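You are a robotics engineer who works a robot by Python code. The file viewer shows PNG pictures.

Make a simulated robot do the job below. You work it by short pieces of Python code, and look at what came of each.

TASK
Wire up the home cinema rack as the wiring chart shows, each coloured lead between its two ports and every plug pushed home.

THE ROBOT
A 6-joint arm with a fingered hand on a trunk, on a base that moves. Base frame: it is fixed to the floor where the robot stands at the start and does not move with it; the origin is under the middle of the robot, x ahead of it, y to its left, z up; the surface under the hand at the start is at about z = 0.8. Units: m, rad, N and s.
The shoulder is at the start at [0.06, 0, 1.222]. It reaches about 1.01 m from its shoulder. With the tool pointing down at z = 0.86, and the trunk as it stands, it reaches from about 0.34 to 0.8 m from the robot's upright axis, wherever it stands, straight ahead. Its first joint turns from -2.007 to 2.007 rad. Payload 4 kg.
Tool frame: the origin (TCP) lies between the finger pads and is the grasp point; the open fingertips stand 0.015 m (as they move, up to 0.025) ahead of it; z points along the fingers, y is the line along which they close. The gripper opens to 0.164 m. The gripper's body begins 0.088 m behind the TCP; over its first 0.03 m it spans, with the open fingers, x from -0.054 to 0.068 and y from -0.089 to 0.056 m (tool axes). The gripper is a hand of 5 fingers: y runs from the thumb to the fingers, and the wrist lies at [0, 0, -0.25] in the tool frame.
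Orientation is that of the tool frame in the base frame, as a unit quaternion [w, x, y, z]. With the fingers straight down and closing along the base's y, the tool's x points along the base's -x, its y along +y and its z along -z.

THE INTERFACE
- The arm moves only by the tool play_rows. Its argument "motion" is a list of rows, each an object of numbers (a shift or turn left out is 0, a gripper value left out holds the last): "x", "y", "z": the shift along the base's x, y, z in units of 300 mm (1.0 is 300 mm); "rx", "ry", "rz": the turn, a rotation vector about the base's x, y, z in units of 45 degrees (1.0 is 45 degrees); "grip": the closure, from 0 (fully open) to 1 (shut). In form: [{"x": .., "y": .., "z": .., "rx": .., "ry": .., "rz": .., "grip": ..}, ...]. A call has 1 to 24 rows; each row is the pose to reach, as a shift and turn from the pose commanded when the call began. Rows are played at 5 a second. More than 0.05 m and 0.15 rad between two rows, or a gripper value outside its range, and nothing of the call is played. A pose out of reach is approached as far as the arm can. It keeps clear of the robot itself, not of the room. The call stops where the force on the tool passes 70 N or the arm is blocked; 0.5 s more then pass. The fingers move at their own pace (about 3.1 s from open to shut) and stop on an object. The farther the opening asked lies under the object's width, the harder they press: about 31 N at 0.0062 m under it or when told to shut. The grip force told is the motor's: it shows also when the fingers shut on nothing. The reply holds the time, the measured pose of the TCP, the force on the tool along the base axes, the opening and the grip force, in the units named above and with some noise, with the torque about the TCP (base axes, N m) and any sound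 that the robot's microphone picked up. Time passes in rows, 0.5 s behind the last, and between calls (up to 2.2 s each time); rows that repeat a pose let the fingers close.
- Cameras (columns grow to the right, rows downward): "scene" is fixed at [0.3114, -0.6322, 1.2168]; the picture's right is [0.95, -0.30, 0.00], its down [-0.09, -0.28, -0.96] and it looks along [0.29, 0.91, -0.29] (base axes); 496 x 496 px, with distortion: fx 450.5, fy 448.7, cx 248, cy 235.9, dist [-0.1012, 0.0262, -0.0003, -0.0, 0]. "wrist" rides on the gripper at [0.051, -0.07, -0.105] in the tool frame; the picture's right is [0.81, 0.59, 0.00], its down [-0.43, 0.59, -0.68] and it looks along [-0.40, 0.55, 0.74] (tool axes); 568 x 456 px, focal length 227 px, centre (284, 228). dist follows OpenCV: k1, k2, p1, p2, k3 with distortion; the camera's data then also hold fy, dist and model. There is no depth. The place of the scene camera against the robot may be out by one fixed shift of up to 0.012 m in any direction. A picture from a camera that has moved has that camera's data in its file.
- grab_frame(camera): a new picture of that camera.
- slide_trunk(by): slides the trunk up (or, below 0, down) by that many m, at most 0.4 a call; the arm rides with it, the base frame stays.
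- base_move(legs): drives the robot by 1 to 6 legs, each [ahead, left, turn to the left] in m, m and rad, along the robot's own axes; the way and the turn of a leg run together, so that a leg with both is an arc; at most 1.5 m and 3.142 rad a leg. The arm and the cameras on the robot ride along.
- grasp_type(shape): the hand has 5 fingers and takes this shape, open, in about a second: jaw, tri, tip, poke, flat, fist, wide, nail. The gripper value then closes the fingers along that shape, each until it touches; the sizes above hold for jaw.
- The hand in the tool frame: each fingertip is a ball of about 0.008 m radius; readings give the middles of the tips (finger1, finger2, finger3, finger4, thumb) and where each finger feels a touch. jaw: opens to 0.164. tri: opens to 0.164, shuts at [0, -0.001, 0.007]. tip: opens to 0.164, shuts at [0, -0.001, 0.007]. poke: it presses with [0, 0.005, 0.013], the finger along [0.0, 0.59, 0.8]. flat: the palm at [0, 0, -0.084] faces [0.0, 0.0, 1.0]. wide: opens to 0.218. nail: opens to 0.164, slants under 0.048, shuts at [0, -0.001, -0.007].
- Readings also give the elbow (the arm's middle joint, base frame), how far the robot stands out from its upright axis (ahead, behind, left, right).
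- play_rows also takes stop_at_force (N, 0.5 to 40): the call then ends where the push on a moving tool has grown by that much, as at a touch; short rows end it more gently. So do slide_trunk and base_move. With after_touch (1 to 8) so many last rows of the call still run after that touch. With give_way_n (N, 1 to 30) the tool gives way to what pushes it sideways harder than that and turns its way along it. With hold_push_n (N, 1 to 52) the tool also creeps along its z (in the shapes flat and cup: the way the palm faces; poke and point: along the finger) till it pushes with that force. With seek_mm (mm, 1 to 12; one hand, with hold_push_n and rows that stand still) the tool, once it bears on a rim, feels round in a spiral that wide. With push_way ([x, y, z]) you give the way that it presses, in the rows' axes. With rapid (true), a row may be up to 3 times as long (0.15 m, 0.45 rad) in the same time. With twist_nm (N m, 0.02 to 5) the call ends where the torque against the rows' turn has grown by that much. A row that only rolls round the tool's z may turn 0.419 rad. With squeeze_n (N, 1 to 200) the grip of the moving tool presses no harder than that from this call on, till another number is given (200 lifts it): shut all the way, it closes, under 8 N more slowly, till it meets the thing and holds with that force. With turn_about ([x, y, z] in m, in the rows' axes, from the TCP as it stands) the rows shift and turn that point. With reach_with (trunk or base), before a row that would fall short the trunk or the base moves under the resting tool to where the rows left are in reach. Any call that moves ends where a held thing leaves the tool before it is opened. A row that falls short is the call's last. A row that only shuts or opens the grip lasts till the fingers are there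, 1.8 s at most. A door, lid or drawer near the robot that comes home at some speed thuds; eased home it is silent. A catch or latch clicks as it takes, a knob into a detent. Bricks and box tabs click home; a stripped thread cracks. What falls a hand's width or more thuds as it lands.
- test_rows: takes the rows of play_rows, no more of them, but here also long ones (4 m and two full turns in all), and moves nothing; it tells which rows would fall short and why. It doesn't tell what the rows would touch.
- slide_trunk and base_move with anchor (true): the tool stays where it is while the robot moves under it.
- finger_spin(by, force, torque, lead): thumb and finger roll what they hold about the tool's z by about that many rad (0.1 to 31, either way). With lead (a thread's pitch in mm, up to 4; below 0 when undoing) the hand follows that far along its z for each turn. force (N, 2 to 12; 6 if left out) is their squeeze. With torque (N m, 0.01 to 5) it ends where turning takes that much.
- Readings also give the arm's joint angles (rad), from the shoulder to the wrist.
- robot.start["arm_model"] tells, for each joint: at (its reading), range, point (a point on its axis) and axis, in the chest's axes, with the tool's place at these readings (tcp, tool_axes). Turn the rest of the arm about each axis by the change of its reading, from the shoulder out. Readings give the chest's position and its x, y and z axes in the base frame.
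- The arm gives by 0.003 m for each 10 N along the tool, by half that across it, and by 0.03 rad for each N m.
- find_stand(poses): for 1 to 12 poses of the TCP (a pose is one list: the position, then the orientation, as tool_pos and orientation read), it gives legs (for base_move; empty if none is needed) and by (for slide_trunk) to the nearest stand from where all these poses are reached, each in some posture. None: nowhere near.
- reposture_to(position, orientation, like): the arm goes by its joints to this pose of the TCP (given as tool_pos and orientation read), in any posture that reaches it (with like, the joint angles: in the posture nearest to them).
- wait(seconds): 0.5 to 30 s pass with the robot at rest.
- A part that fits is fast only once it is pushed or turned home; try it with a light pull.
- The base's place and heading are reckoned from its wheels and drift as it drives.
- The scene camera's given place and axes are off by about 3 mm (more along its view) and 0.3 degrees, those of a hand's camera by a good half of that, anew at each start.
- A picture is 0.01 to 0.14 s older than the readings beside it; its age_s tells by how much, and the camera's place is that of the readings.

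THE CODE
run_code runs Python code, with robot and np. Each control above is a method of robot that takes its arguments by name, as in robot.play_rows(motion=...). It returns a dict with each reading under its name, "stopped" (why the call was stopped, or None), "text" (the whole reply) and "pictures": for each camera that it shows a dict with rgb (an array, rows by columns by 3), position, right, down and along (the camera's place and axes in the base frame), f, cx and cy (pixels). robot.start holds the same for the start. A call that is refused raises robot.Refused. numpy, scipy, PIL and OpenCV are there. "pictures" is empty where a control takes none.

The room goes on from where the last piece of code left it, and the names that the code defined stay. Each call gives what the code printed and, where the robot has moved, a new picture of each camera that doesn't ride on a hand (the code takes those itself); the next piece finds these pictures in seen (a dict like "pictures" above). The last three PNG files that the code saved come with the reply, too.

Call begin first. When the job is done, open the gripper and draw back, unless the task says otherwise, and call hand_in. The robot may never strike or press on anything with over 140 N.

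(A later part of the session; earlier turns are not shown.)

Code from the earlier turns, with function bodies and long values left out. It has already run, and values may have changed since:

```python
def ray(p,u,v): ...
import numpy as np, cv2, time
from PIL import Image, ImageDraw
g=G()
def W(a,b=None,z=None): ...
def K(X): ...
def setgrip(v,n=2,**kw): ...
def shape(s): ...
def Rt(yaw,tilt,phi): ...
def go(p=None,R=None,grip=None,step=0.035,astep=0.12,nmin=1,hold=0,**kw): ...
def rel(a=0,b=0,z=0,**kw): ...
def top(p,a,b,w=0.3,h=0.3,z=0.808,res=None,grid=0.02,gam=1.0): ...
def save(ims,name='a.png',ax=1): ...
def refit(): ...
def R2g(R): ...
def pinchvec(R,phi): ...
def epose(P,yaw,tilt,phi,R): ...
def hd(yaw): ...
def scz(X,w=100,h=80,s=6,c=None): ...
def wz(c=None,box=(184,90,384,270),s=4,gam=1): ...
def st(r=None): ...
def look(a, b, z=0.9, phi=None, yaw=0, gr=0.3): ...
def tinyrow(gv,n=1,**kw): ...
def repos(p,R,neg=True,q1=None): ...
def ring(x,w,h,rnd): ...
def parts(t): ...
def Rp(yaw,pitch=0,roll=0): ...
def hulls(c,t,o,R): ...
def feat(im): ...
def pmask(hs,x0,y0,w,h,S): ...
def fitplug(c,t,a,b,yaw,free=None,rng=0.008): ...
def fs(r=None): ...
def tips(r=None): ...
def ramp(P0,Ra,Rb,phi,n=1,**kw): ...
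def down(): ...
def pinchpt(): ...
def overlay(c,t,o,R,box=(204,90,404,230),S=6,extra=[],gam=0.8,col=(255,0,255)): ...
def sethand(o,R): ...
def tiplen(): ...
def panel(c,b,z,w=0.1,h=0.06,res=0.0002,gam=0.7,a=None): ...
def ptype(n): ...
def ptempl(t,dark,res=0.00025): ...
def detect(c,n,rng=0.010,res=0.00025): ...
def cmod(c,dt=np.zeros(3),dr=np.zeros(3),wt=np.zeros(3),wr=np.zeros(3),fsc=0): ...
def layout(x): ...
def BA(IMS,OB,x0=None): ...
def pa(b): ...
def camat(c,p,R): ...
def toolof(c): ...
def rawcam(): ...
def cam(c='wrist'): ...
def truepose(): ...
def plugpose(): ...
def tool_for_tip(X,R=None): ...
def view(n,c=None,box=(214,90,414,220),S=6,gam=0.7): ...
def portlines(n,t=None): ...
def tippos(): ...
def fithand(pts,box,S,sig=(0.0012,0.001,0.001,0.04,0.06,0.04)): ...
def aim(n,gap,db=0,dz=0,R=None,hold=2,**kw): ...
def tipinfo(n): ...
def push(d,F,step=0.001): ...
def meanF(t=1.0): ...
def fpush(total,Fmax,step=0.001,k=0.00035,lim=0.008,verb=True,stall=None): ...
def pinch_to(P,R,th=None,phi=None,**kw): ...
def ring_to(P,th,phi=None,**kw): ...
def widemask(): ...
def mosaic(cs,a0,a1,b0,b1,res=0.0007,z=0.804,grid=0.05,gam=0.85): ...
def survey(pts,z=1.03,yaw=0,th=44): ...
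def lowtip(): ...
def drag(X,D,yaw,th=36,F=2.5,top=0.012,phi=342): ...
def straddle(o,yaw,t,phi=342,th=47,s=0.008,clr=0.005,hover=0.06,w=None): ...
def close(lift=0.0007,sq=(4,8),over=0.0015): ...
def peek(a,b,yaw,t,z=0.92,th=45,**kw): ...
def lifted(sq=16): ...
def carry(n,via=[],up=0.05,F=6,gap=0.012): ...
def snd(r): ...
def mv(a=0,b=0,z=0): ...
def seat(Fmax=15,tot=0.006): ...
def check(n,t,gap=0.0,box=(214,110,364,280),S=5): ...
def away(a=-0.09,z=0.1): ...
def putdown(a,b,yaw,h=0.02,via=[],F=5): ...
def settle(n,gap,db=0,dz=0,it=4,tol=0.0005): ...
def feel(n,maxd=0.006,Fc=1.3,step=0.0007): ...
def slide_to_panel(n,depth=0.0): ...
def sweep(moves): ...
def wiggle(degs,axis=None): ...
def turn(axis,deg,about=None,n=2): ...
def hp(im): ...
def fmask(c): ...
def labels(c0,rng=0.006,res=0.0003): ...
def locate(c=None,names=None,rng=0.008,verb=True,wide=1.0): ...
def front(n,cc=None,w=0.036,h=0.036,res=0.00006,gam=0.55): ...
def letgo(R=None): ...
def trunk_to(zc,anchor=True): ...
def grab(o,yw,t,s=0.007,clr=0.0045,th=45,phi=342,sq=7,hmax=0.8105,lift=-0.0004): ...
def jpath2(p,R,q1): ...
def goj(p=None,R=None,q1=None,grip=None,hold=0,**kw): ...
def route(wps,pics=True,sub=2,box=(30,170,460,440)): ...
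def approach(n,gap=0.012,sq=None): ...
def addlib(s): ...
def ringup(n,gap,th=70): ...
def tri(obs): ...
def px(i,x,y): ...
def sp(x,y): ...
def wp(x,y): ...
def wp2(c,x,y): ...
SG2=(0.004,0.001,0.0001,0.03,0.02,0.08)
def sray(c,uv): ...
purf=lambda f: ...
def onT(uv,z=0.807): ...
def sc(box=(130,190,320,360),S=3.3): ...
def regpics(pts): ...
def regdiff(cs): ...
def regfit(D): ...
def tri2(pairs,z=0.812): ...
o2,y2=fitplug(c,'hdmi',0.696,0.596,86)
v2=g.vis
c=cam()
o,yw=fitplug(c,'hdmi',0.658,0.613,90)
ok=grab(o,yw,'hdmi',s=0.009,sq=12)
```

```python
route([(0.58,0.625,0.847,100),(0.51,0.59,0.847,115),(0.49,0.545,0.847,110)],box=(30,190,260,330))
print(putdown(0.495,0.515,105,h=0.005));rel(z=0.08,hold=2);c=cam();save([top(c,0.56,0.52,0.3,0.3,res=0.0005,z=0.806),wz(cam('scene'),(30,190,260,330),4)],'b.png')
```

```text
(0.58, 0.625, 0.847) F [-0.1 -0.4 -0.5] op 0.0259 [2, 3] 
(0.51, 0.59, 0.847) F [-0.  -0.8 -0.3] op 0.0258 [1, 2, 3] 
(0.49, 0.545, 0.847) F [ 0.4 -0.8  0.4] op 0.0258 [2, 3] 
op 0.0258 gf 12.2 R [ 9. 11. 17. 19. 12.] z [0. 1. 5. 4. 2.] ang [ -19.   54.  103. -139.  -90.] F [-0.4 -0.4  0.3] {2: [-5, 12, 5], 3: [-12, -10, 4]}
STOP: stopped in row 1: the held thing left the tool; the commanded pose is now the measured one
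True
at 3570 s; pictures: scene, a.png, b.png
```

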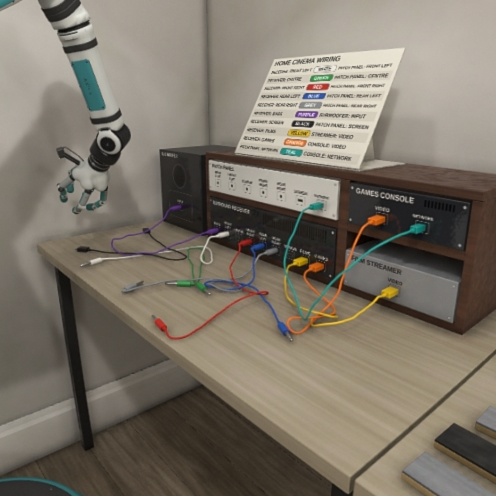

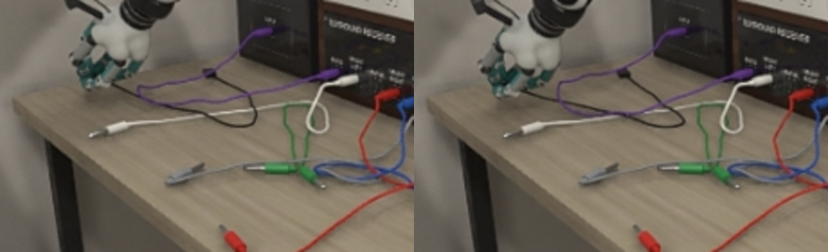

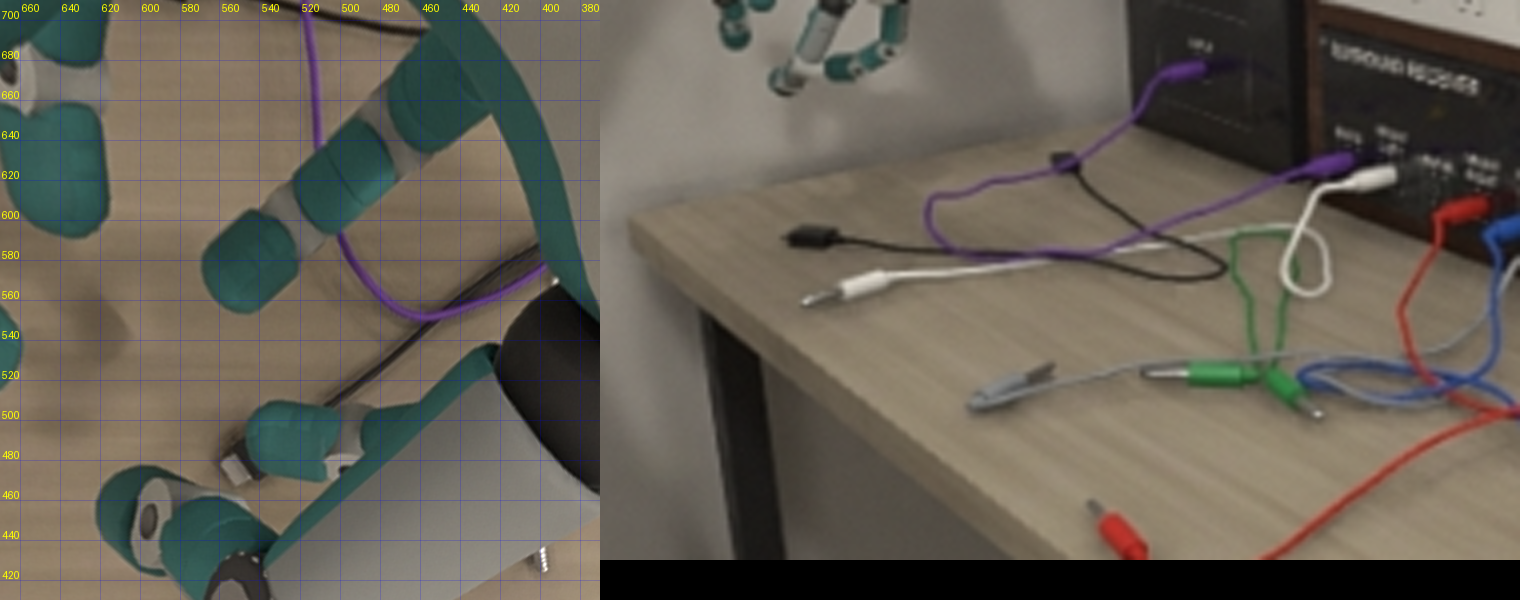

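```python
go(W(0.52,0.5,1.04));shape('wide');setgrip(0,1,squeeze_n=200);cs=[]
for a,b,yw in [(0.55,0.46,80),(0.64,0.42,80)]:
    goj(W(a,b,1.04),Rt(yw,44,342),hold=2);cs.append(cam())
save([top(c,0.6,0.44,0.4,0.4,z=0.805,res=0.00045) for c in cs],'a.png');st()
```

```text
t 3574.5 abz [0.6404 0.4192 1.0409] F [ 0.  -0.   0.2] open 0.2177 gf 0.1 q [-0.15  0.75  1.79  1.24  0.78 -0.39]
at 3575 s; pictures: scene, a.png
```

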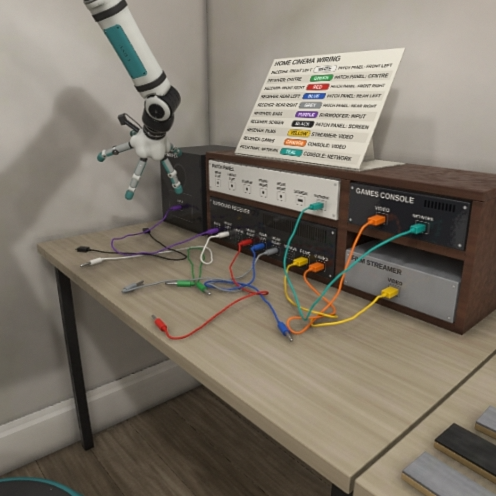

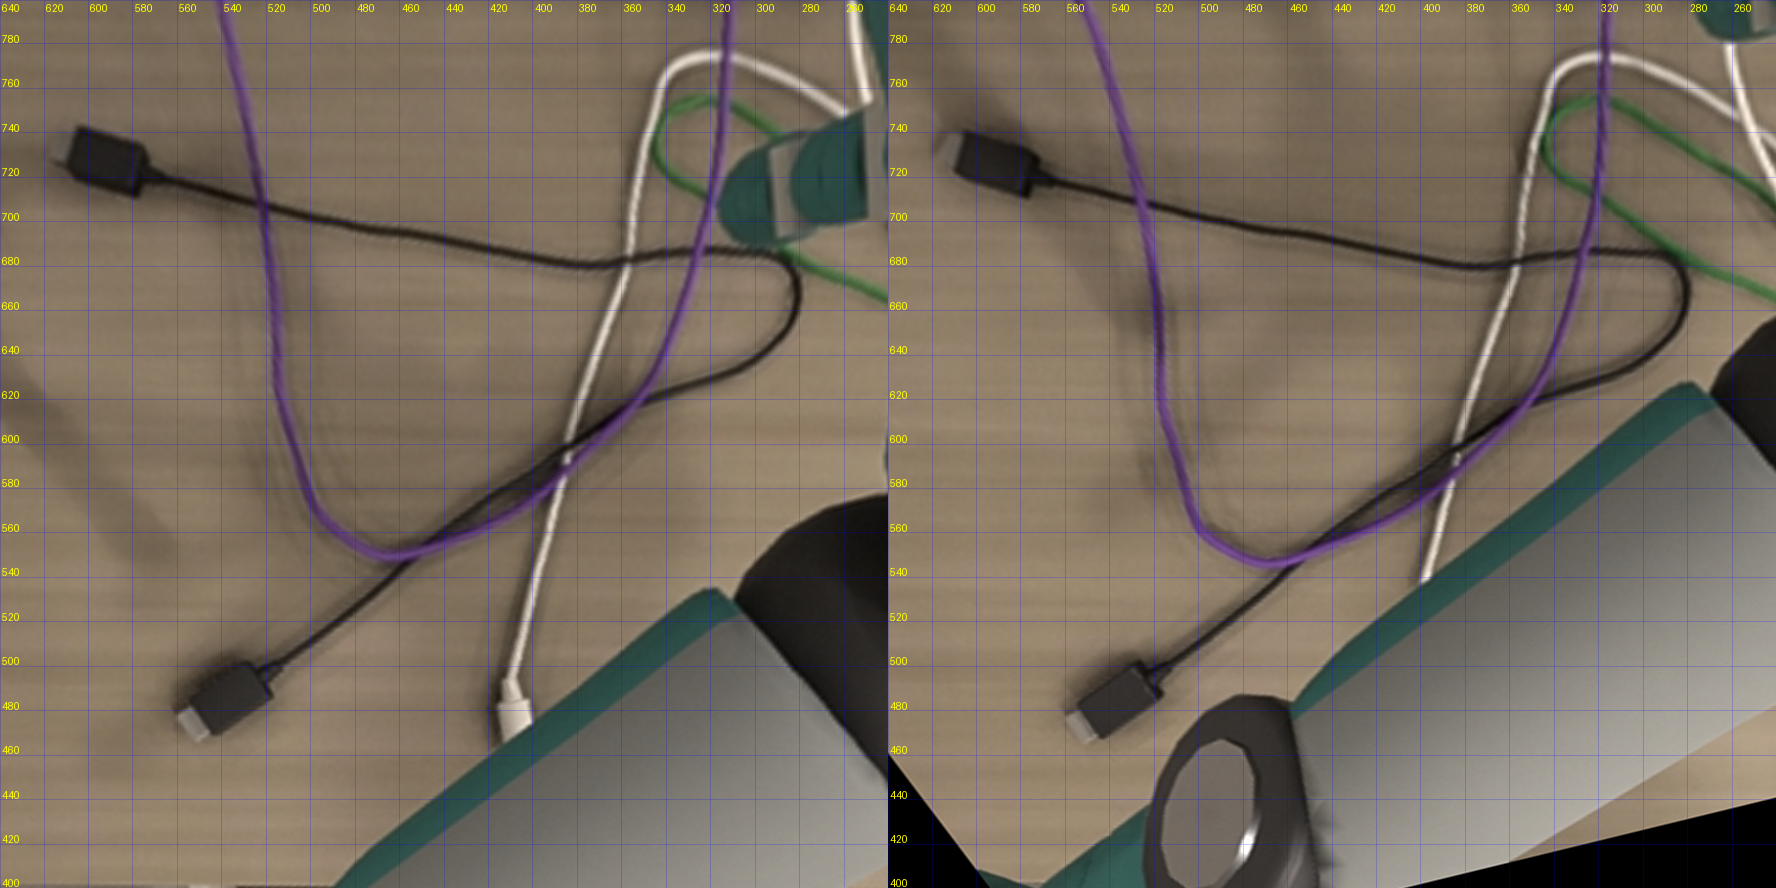

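```python
shape('jaw');goj(W(0.70,0.57,0.98),Rt(78,45,342),grip=0.5,squeeze_n=200)
goj(W(0.725,0.595,0.92),Rt(76,45,342),grip=0.45,hold=3);c=cam();o,yw=fitplug(c,'hdmi',0.725,0.589,76)
ok=grab(o,yw,'hdmi',s=0.007,sq=16);print(ok);save([g.vis,g.v0,g.v1],'a.png');st()
```

```text
fit hdmi rear [0.7195 0.5731 0.806 ] yaw 72.7 q 0.86 {}
STOP: stopped in row 14: the force on the tool changed by as much as was asked; the commanded pose now lies on the row's line, as far along as the tool got
pinch height 0.8081
op 0.0609 gf 0.0 R [38. 38. 38. 38. 39.] z [6. 6. 6. 7. 6.] ang [ -19.   54.  125. -161.  -90.] F [ 0.6 -0.3  1. ] {2: [-29, 33, 12], 3: [-43, -10, 11]}
op 0.042 gf 1.9 R [27. 27. 27. 28. 27.] z [6. 5. 6. 6. 6.] ang [ -19.   53.  125. -157.  -90.] F [-0.  -0.3  1.8] {2: [-18, 19, 7], 3: [-26, -4, 8]}
op 0.0377 gf 1.7 R [24. 25. 27. 27. 24.] z [6. 4. 7. 6. 5.] ang [ -15.   55.  121. -159.  -91.] F [0.1 0.1 0.1] {2: [-17, 17, 6], 3: [-23, -4, 6]}
op 0.0368 gf 3.9 R [21. 21. 23. 25. 22.] z [4. 4. 5. 5. 5.] ang [ -15.   50.  121. -153.  -91.] F [ 0.3  0.2 -0. ] {2: [-14, 15, 5], 3: [-20, -5, 5]}
op 0.0245 gf 15.9 R [ 7. 12. 17. 18. 12.] z [0. 2. 4. 4. 2.] ang [ -18.   58.  101. -134.  -91.] F [-0.3 -0.5 -0. ] {1: [4, 8, 6], 2: [-4, 12, 3], 3: [-11, -9, 4]}
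True
t 3603.7 abz [0.7234 0.5909 0.858 ] F [-0.3 -0.5 -0. ] open 0.0245 gf 15.9 q [-0.41  1.38  1.09  1.42  0.58 -0.21]
  touch [None, [0.0039, 0.0079, 0.0055], [-0.004, 0.0121, 0.0032], [-0.0114, -0.0094, 0.0036], None]
at 3604 s; pictures: scene, a.png
```

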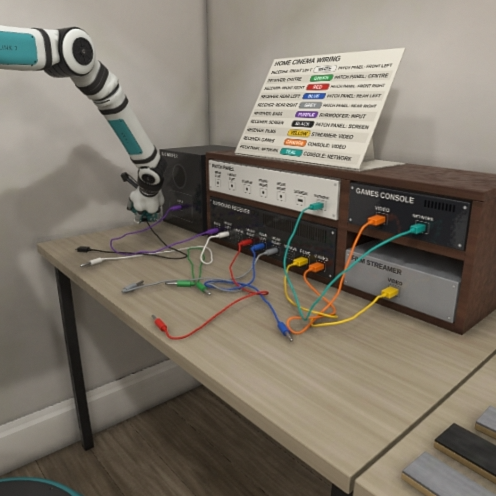

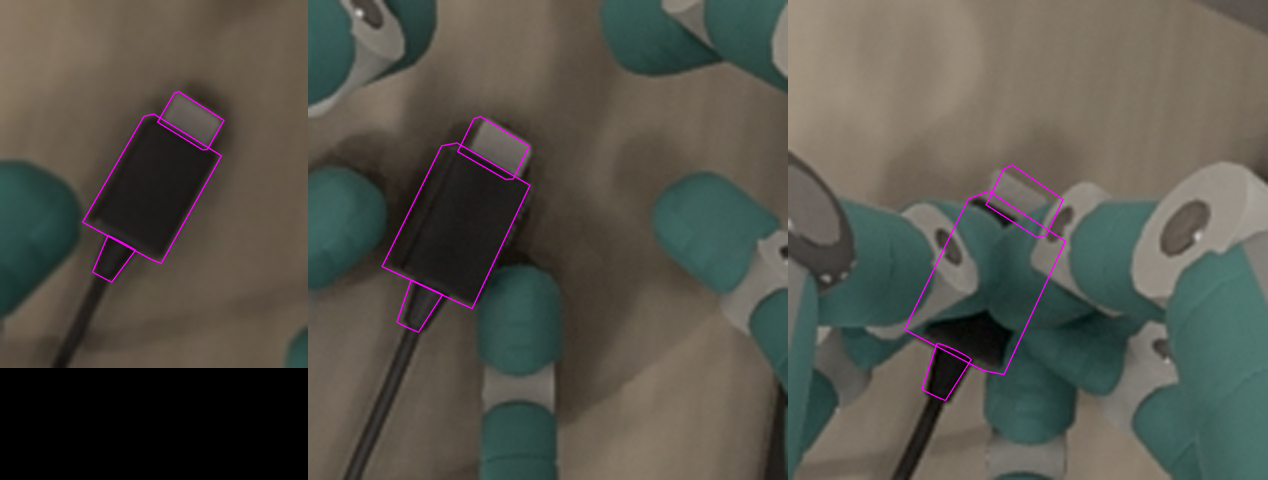

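```python
route([(0.63,0.625,0.858,90),(0.52,0.63,0.865,110),(0.46,0.62,0.89,120),(0.45,0.61,1.0,115)],box=(0,130,280,330));st()
```

```text
(0.63, 0.625, 0.858) F [-0.5 -0.1 -0.4] op 0.0239 [1, 2, 3] 
(0.52, 0.63, 0.865) F [ 0.1 -0.7 -0.2] op 0.0237 [1, 2, 3] 
(0.46, 0.62, 0.89) F [-0.3  0.1 -0.1] op 0.0237 [1, 2, 3] 
(0.45, 0.61, 1.0) F [-0.6  0.1 -0.2] op 0.0235 [2, 3] 
t 3610.9 abz [0.4505 0.6106 1.0001] F [-0.6  0.1 -0.2] open 0.0235 gf 16.6 q [-0.57  0.83  1.79  1.2   0.86 -0.55]
  touch [None, None, [-0.0029, 0.012, 0.0035], [-0.0096, -0.0093, 0.0041], None]
at 3611 s; pictures: scene, a.png
```

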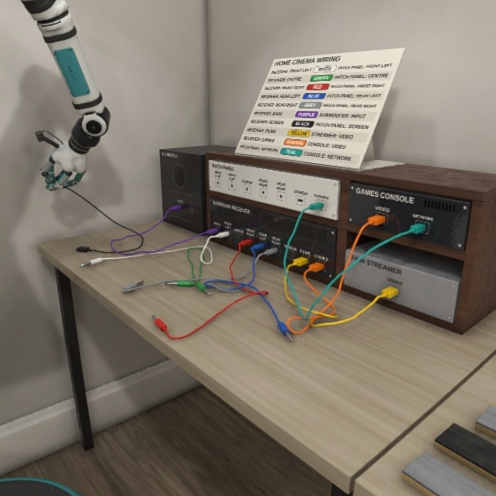

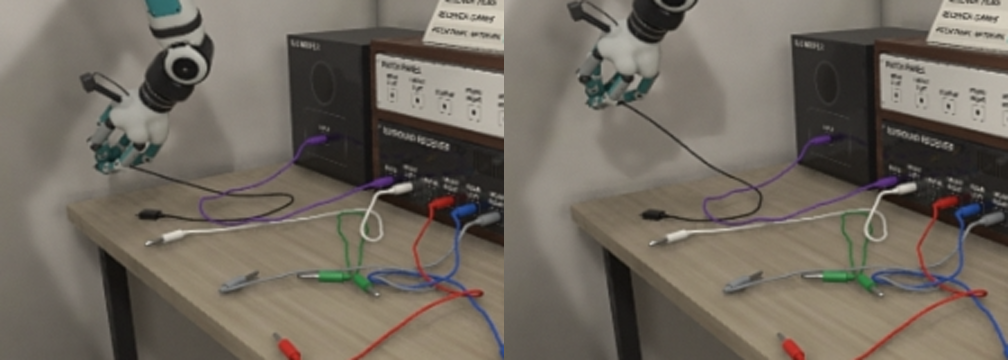

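```python
c=cam();s_=cam('scene');save([wz(s_,(60,190,200,280),7,0.8),wz(c,(84,156,384,456),2.5,0.8)],'a.png')
```

```text
at 3611 s; pictures: a.png
```

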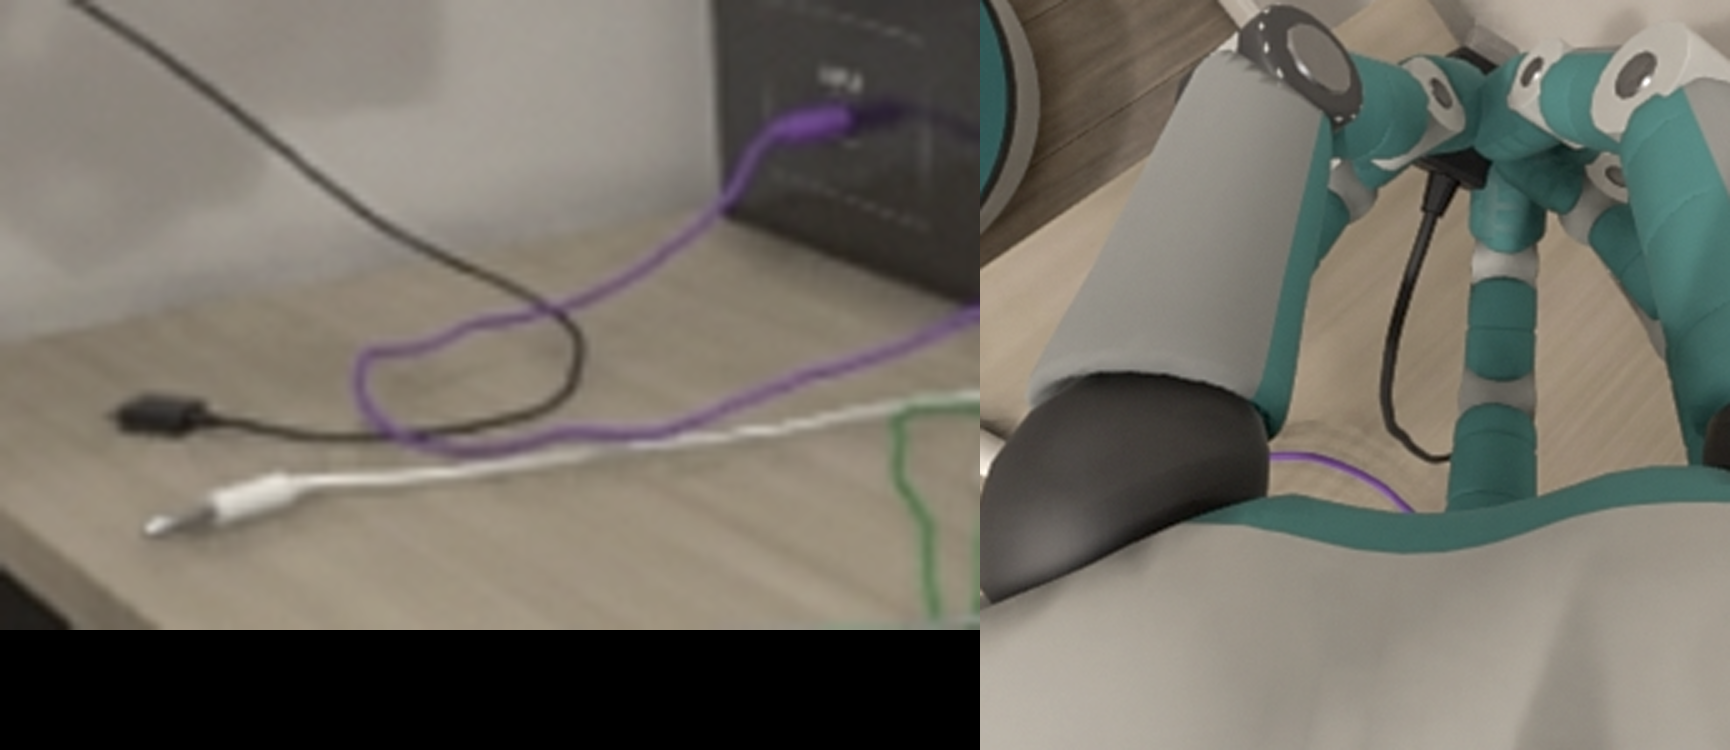

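```python
def und(c,uv):
    Km=np.array([[c['f'],0,c['cx']],[0,c.get('fy',c['f']),c['cy']],[0,0,1.]]);x=cv2.undistortPoints(np.array([[uv]],float),Km,np.array(c['dist'],float))[0,0];d=c['along']+c['right']*x[0]+c['down']*x[1];return d/np.linalg.norm(d)
sc_pts=np.array([(380,222),(470,270),(530,295),(555,310),(578,340),(578,380),(560,402),(500,422),(440,432),(380,437)])/7+[60,190]
dense=np.concatenate([np.linspace(a,b,12) for a,b in zip(sc_pts,sc_pts[1:])])
for w in [(1400,320),(1386,390),(1395,430),(1440,460)]:
    uv=np.array([(w[0]-980)/2.5+84,w[1]/2.5+156]);best=[]
    for q in dense:
        A=np.zeros((3,3));b=np.zeros(3);rs=[(c['position'],ray(c,uv)),(s_['position'],und(s_,q))]
        for p_,d in rs: M=np.eye(3)-np.outer(d,d);A+=M;b+=M@p_
        X=np.linalg.solve(A,b);e=np.linalg.norm(np.cross(X-rs[0][0],rs[0][1]));best.append((e,K(X).round(3),((q-[60,190])*7).round()))
    print(w,min(best,key=lambda x:x[0]))
for w in [(1280,455),(1350,468),(1408,508)]:
    uv=np.array([(w[0]-980)/2.5+84,w[1]/2.5+156]);d=ray(c,uv);print(K(c['position']+d*(0.815-c['position'][2])/d[2]).round(3))
```

```text
(1400, 320) (np.float64(0.008526284235595934), array([0.581, 0.577, 0.758]), array([380., 437.]))
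(1386, 390) (np.float64(0.0005012399183892275), array([0.596, 0.543, 0.77 ]), array([424., 433.]))
(1395, 430) (np.float64(9.462566332886113e-05), array([0.622, 0.531, 0.772]), array([489., 424.]))
(1440, 460) (np.float64(7.79796698329377e-06), array([0.603, 0.545, 0.856]), array([421., 244.]))
[0.558 0.486 0.815]
[0.593 0.505 0.815]
[0.639 0.512 0.815]
at 3611 s; pictures: none, as the robot has not moved
```

```python
route([(0.41,0.61,1.05,115),(0.39,0.60,1.10,115),(0.38,0.58,1.15,110)],box=(0,130,240,300));st()
im=np.array(Image.open('a.png'));save(cv2.resize(im,None,fx=1.5,fy=1.5,interpolation=cv2.INTER_CUBIC),'a.png')
```

```text
(0.41, 0.61, 1.05) F [-0.2  0.5  0.8] op 0.0235 [2, 3] 
(0.39, 0.6, 1.1) F [ 0.3 -0.5  0.4] op 0.0235 [2, 3] 
(0.38, 0.58, 1.15) F [-1.1 -0.9 -0.3] op 0.0235 [2, 3] 
t 3615.9 abz [0.3792 0.5792 1.1509] F [-1.1 -0.9 -0.3] open 0.0235 gf 16.6 q [-0.6   0.32  2.15  1.16  0.85 -0.34]
  touch [None, None, [-0.003, 0.0117, 0.0021], [-0.0089, -0.0086, 0.0038], None]
at 3616 s; pictures: scene, a.png
```

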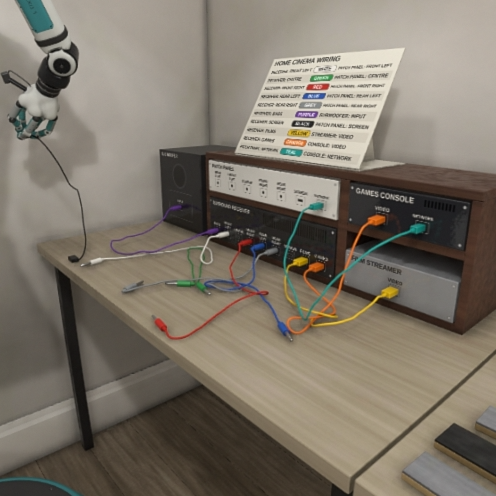

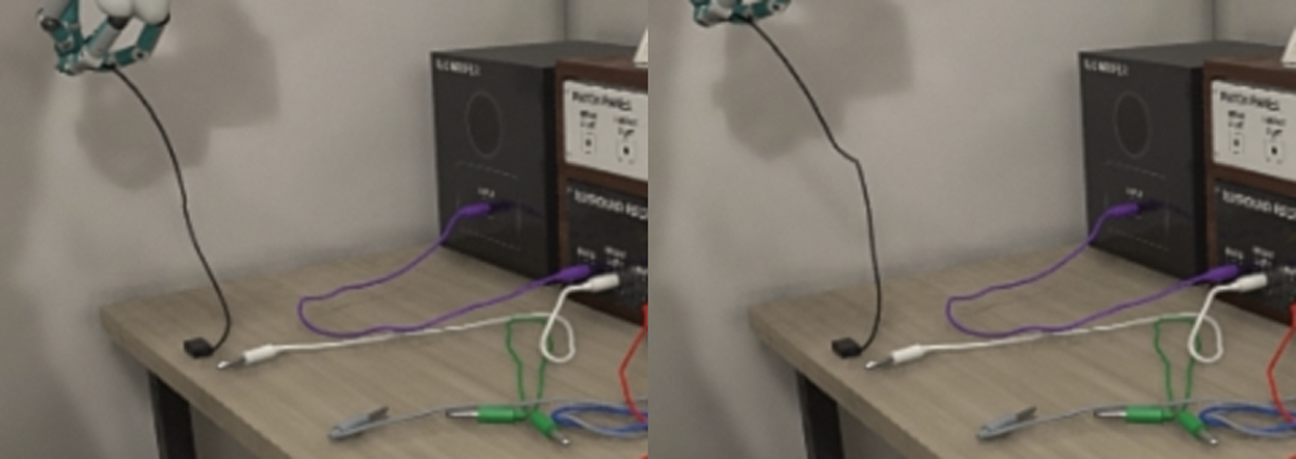

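```python
route([(0.45,0.52,1.13,100),(0.52,0.42,1.08,80),(0.57,0.33,1.04,55)],box=(0,130,300,330));st()
im=np.array(Image.open('a.png'));save(cv2.resize(im,None,fx=1.2,fy=1.2,interpolation=cv2.INTER_CUBIC),'a.png')
s_=cam('scene');save(wz(s_,(40,220,180,300),7,0.8),'b.png')
```

```text
(0.45, 0.52, 1.13) F [ 0.3  0.2 -1.1] op 0.0235 [2, 3] 
(0.52, 0.42, 1.08) F [-0.4 -0.4 -0.9] op 0.0235 [2, 3] 
(0.57, 0.33, 1.04) F [-0.6  0.1  0.2] op 0.0235 [2, 3] 
t 3623.2 abz [0.5686 0.3295 1.0392] F [-0.6  0.1  0.2] open 0.0235 gf 15.9 q [-0.04  0.53  2.27  1.86  0.63 -0.8 ]
  touch [None, None, [-0.0029, 0.0123, 0.0029], [-0.009, -0.0097, 0.0044], None]
at 3623 s; pictures: scene, a.png, b.png
```

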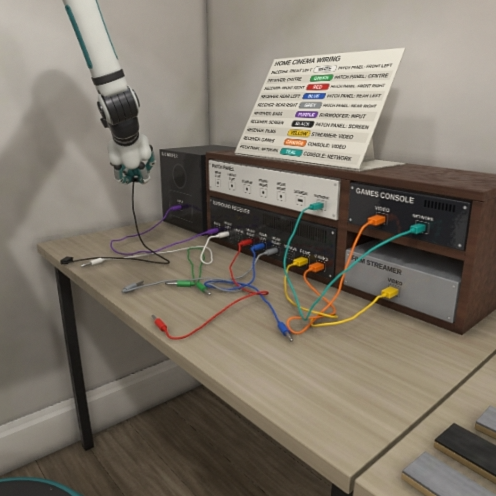

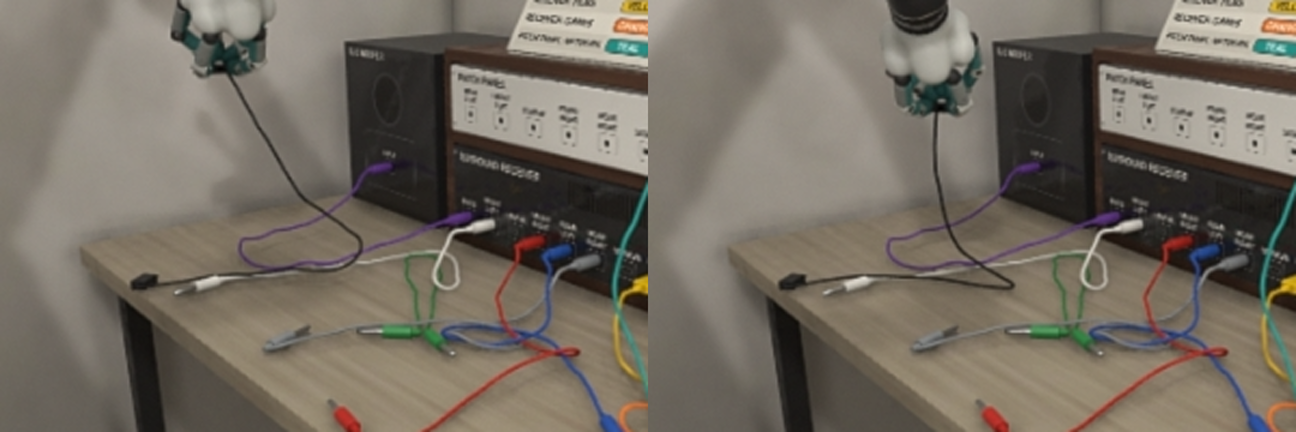

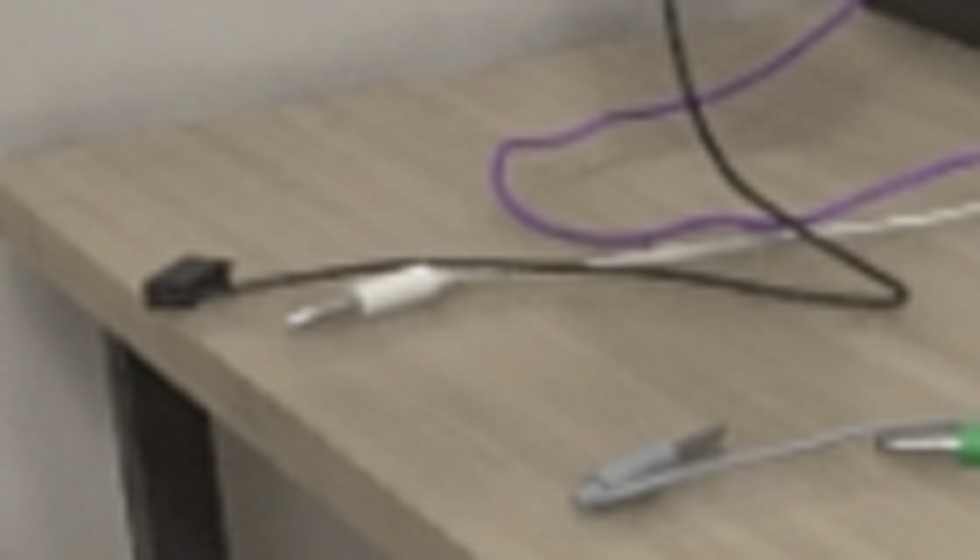

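```python
route([(0.60,0.24,1.04,35)],pics=False);toneg(0.64,0.18,1.03);route([(0.65,0.10,0.97,0)],pics=False)
s_=cam('scene');save([wz(s_,(40,200,300,330),4,0.8),wz(None,(184,110,384,330),3)],'a.png');fs()
```

```text
(0.6, 0.24, 1.04) F [-1.1 -0.4  0.5] op 0.0235 [2, 3] 
{'err': np.float64(0.0532), 'jump': np.float64(1.18), 'marg': np.float64(0.0), 'sing': np.float64(0.0), 'q': array([-0.03,  0.56,  0.  ,  2.28,  0.03, -0.48,  1.87])} 15 [0.603 0.18  1.03 ] [0.64  0.236 1.039] tilt 17 45
{'err': np.float64(0.0), 'jump': np.float64(0.27), 'marg': np.float64(0.26), 'sing': np.float64(0.01), 'q': array([-0.03,  0.56,  0.  ,  2.28,  0.03, -0.48,  1.87])} 15 [0.528 0.14  0.973] [0.64  0.241 1.03 ] tilt 17 45
t 3632.2 abz [0.6394 0.1804 1.0302] F [ 0.1 -0.1  0.3] open 0.0235 gf 15.8 q [-0.03  0.55  2.28  0.04 -0.48  1.87]
  touch [None, None, [-0.0035, 0.0121, 0.0034], [-0.0092, -0.0085, 0.0043], None]
(0.65, 0.1, 0.97) F [-0.6  0.4  0.4] op 0.0235 [2, 3] 
op 0.0235 gf 15.9 R [ 7. 11. 16. 18. 10.] z [0. 1. 4. 3. 0.] ang [ -18.   56.  102. -129.  -91.] F [-0.6  0.4  0.4] {2: [-3, 11, 2], 3: [-9, -9, 4]}
at 3634 s; pictures: scene, a.png
```

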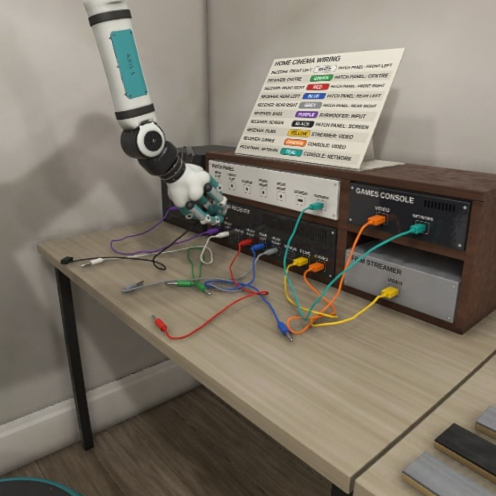

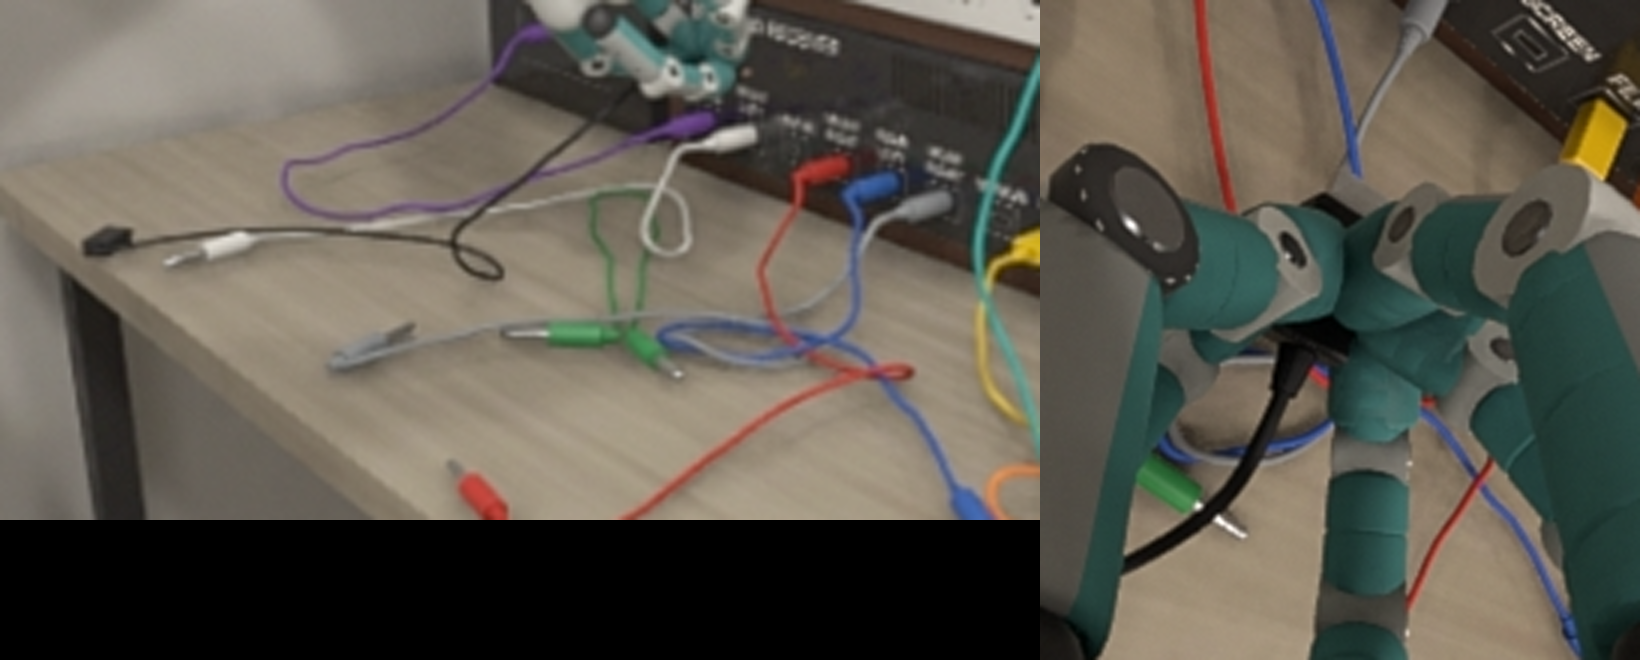

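```python
n='rSCREEN';BX=(234,120,344,270)
route([(0.68,0.05,0.92,0),(0.72,0.025,0.885,0)],box=(30,200,300,330));im=np.array(Image.open('a.png'));save(cv2.resize(im,None,fx=1.8,fy=1.8,interpolation=cv2.INTER_CUBIC),'b.png')
approach(n,0.010)
```

```text
(0.68, 0.05, 0.92) F [0.2 0.  0.1] op 0.0235 [2, 3] 
(0.72, 0.025, 0.885) F [ 0.3 -0.   1.2] op 0.0235 [2, 3] 
loc ['rSCREEN'] off [-1.8  0.6  0.3] rot [-1.3  0.4 -2.6] vs reading [1.1 0.4 0.5] res 0.01
loc ['rSCREEN'] off [-1.6  0.1 -1.6] rot [-1.6  0.  -4.3] vs reading [ 1.6 -0.4  0.6] res 0.01
tip rel. port mm [-9.8 -0.6 -1.9] yaw -0.5 pitch 0.0
t 3641.3 abz [0.781  0.0202 0.8566] F [-0.1  0.2  0.2] open 0.0235 gf 15.7 q [ 0.27  1.2   1.53 -0.5  -0.4   2.16]
  touch [None, None, [-0.0027, 0.0116, 0.0032], [-0.0099, -0.0091, 0.0035], None]
at 3641 s; pictures: scene, b.png, a.png
```

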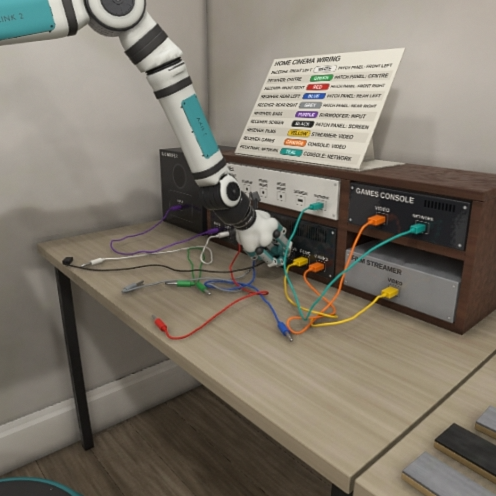

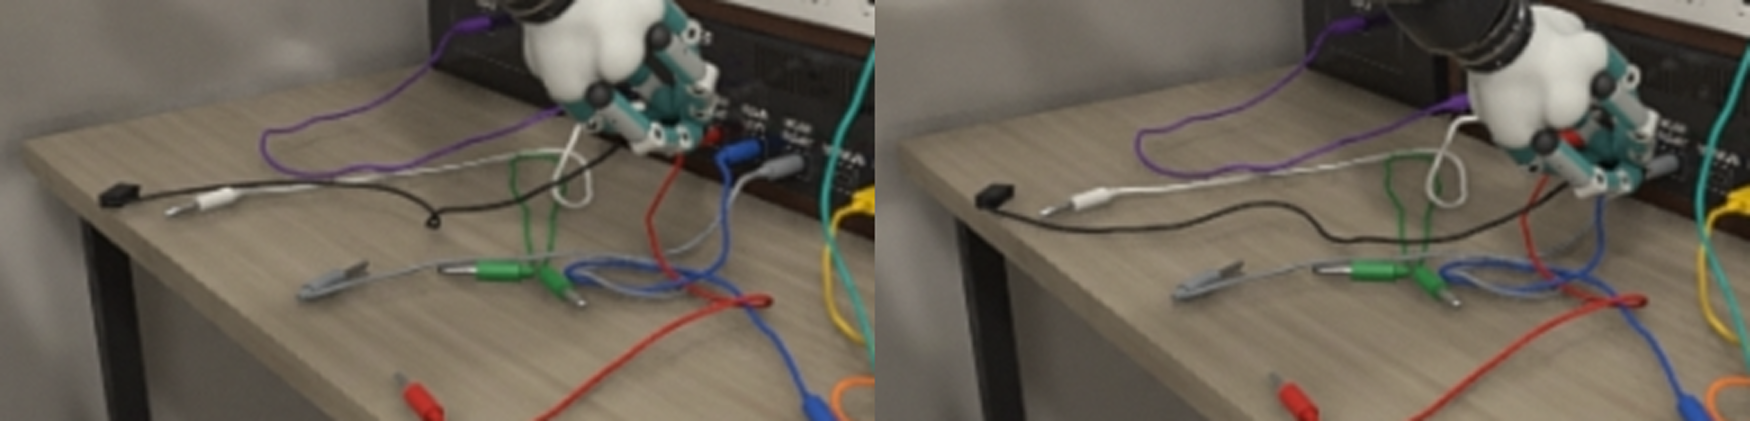

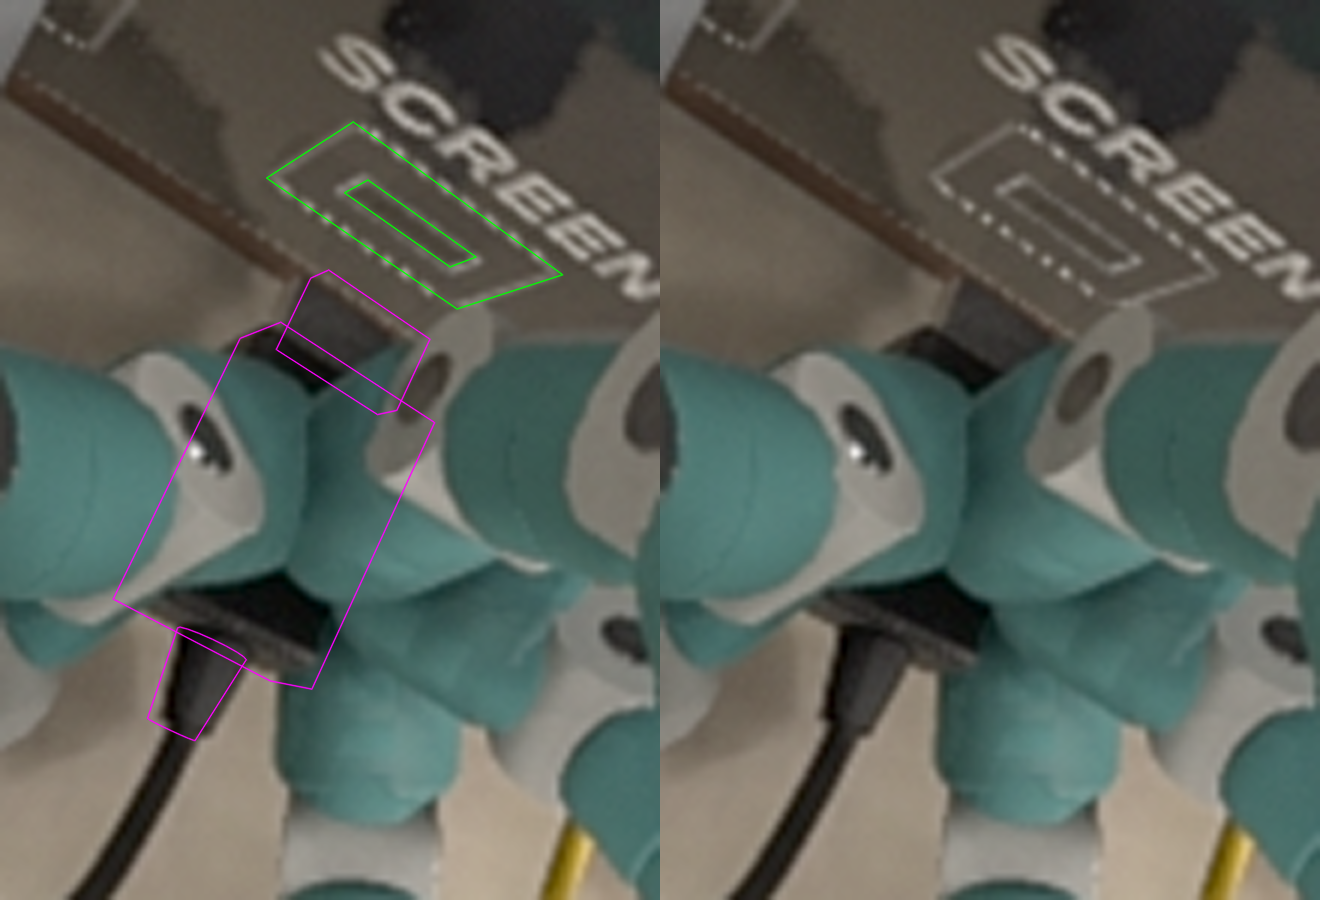

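```python
print(SG2)
fithand([((.041,.007,.00225),302,278),((.032,.01025,.0055),270,326),((.032,.01025,-.0055),232,346),((-.010,0,0),188,722)],BX[:2],6,sig=SG2)
settle(n,0.004);feel(n);save([view(n,g.c,BX,6),front(n)],'a.png');fs()
```

```text
(0.004, 0.001, 0.0001, 0.03, 0.02, 0.08)
shift mm [ 0.3 -0.6 -0.1] roll,down,left deg [-2.4  4.6  2.1] res [ 1.5 -1.1 -0.4 -0.7 -0.5  0.1 -0.3  1.7]
tip rel. port mm [-4.4 -0.1  0.3] yaw -0.5 pitch -0.0
-3.0:0.1/0.3/-0.2 -2.3:-0.4/0.1/0.1 -1.6:0.2/0.5/0.1 -0.9:0.4/-0.1/-0.1 -0.2:0.2/0.1/-0.1 0.5:2.1/-0.0/0.0
loc ['rscreen'] off [-1.5  0.7 -0.8] rot [-2.4  1.2 -3.1] vs reading [ 0.3  0.8 -0. ] res 0.01
tip rel. port mm [0.5 1.1 0.1] yaw -0.5 pitch -0.1
op 0.0235 gf 16.1 R [ 7. 11. 17. 18. 10.] z [0. 1. 4. 3. 0.] ang [ -18.   56.  101. -129.  -91.] F [-2.1 -0.   0. ] {2: [-2, 12, 3], 3: [-9, -8, 4]}
at 3651 s; pictures: scene, a.png
```

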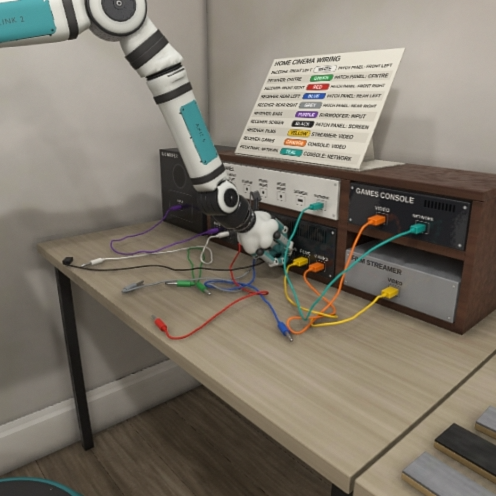

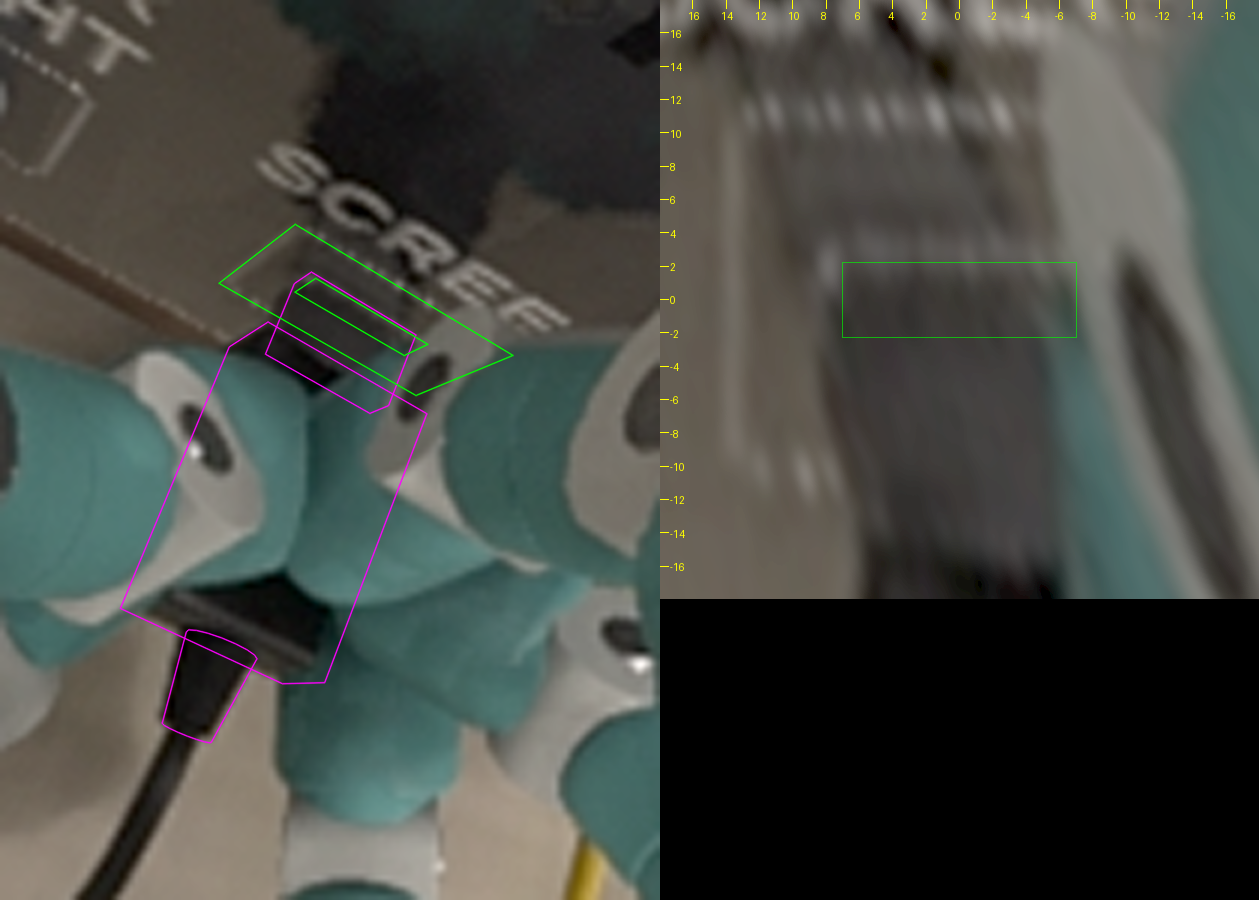

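```python
mv(a=0.0006);out=probe([(-1.2,1.0)]);epush(0.004,6,step=0.0007);c=cam();locate(c);tipinfo(n);save([view(n,c,BX,6),front(n)],'a.png');fs()
```

```text
-1.2,+1.0: 1.3/-0.5/0.5  
1:2.1/-0.4/0.7 1:2.5/-0.4/0.7 2:3.4/-1.3/0.7 3:4.8/0.2/1.8 4:6.5/0.2/1.8 lat [-0.6  1.2]
loc ['rscreen'] off [-3.3  0.6 -1.8] rot [-2.4  2.3 -1.6] vs reading [ 0.   1.4 -0.3] res 0.02
tip rel. port mm [ 2.8 -0.8  1.2] yaw -0.4 pitch -0.1
op 0.0235 gf 15.6 R [ 7. 11. 17. 18. 10.] z [0. 1. 4. 3. 0.] ang [ -18.   56.  101. -129.  -91.] F [-6.5  0.2  1.8] {2: [-3, 12, 3], 3: [-9, -9, 4]}
at 3661 s; pictures: scene, a.png
```

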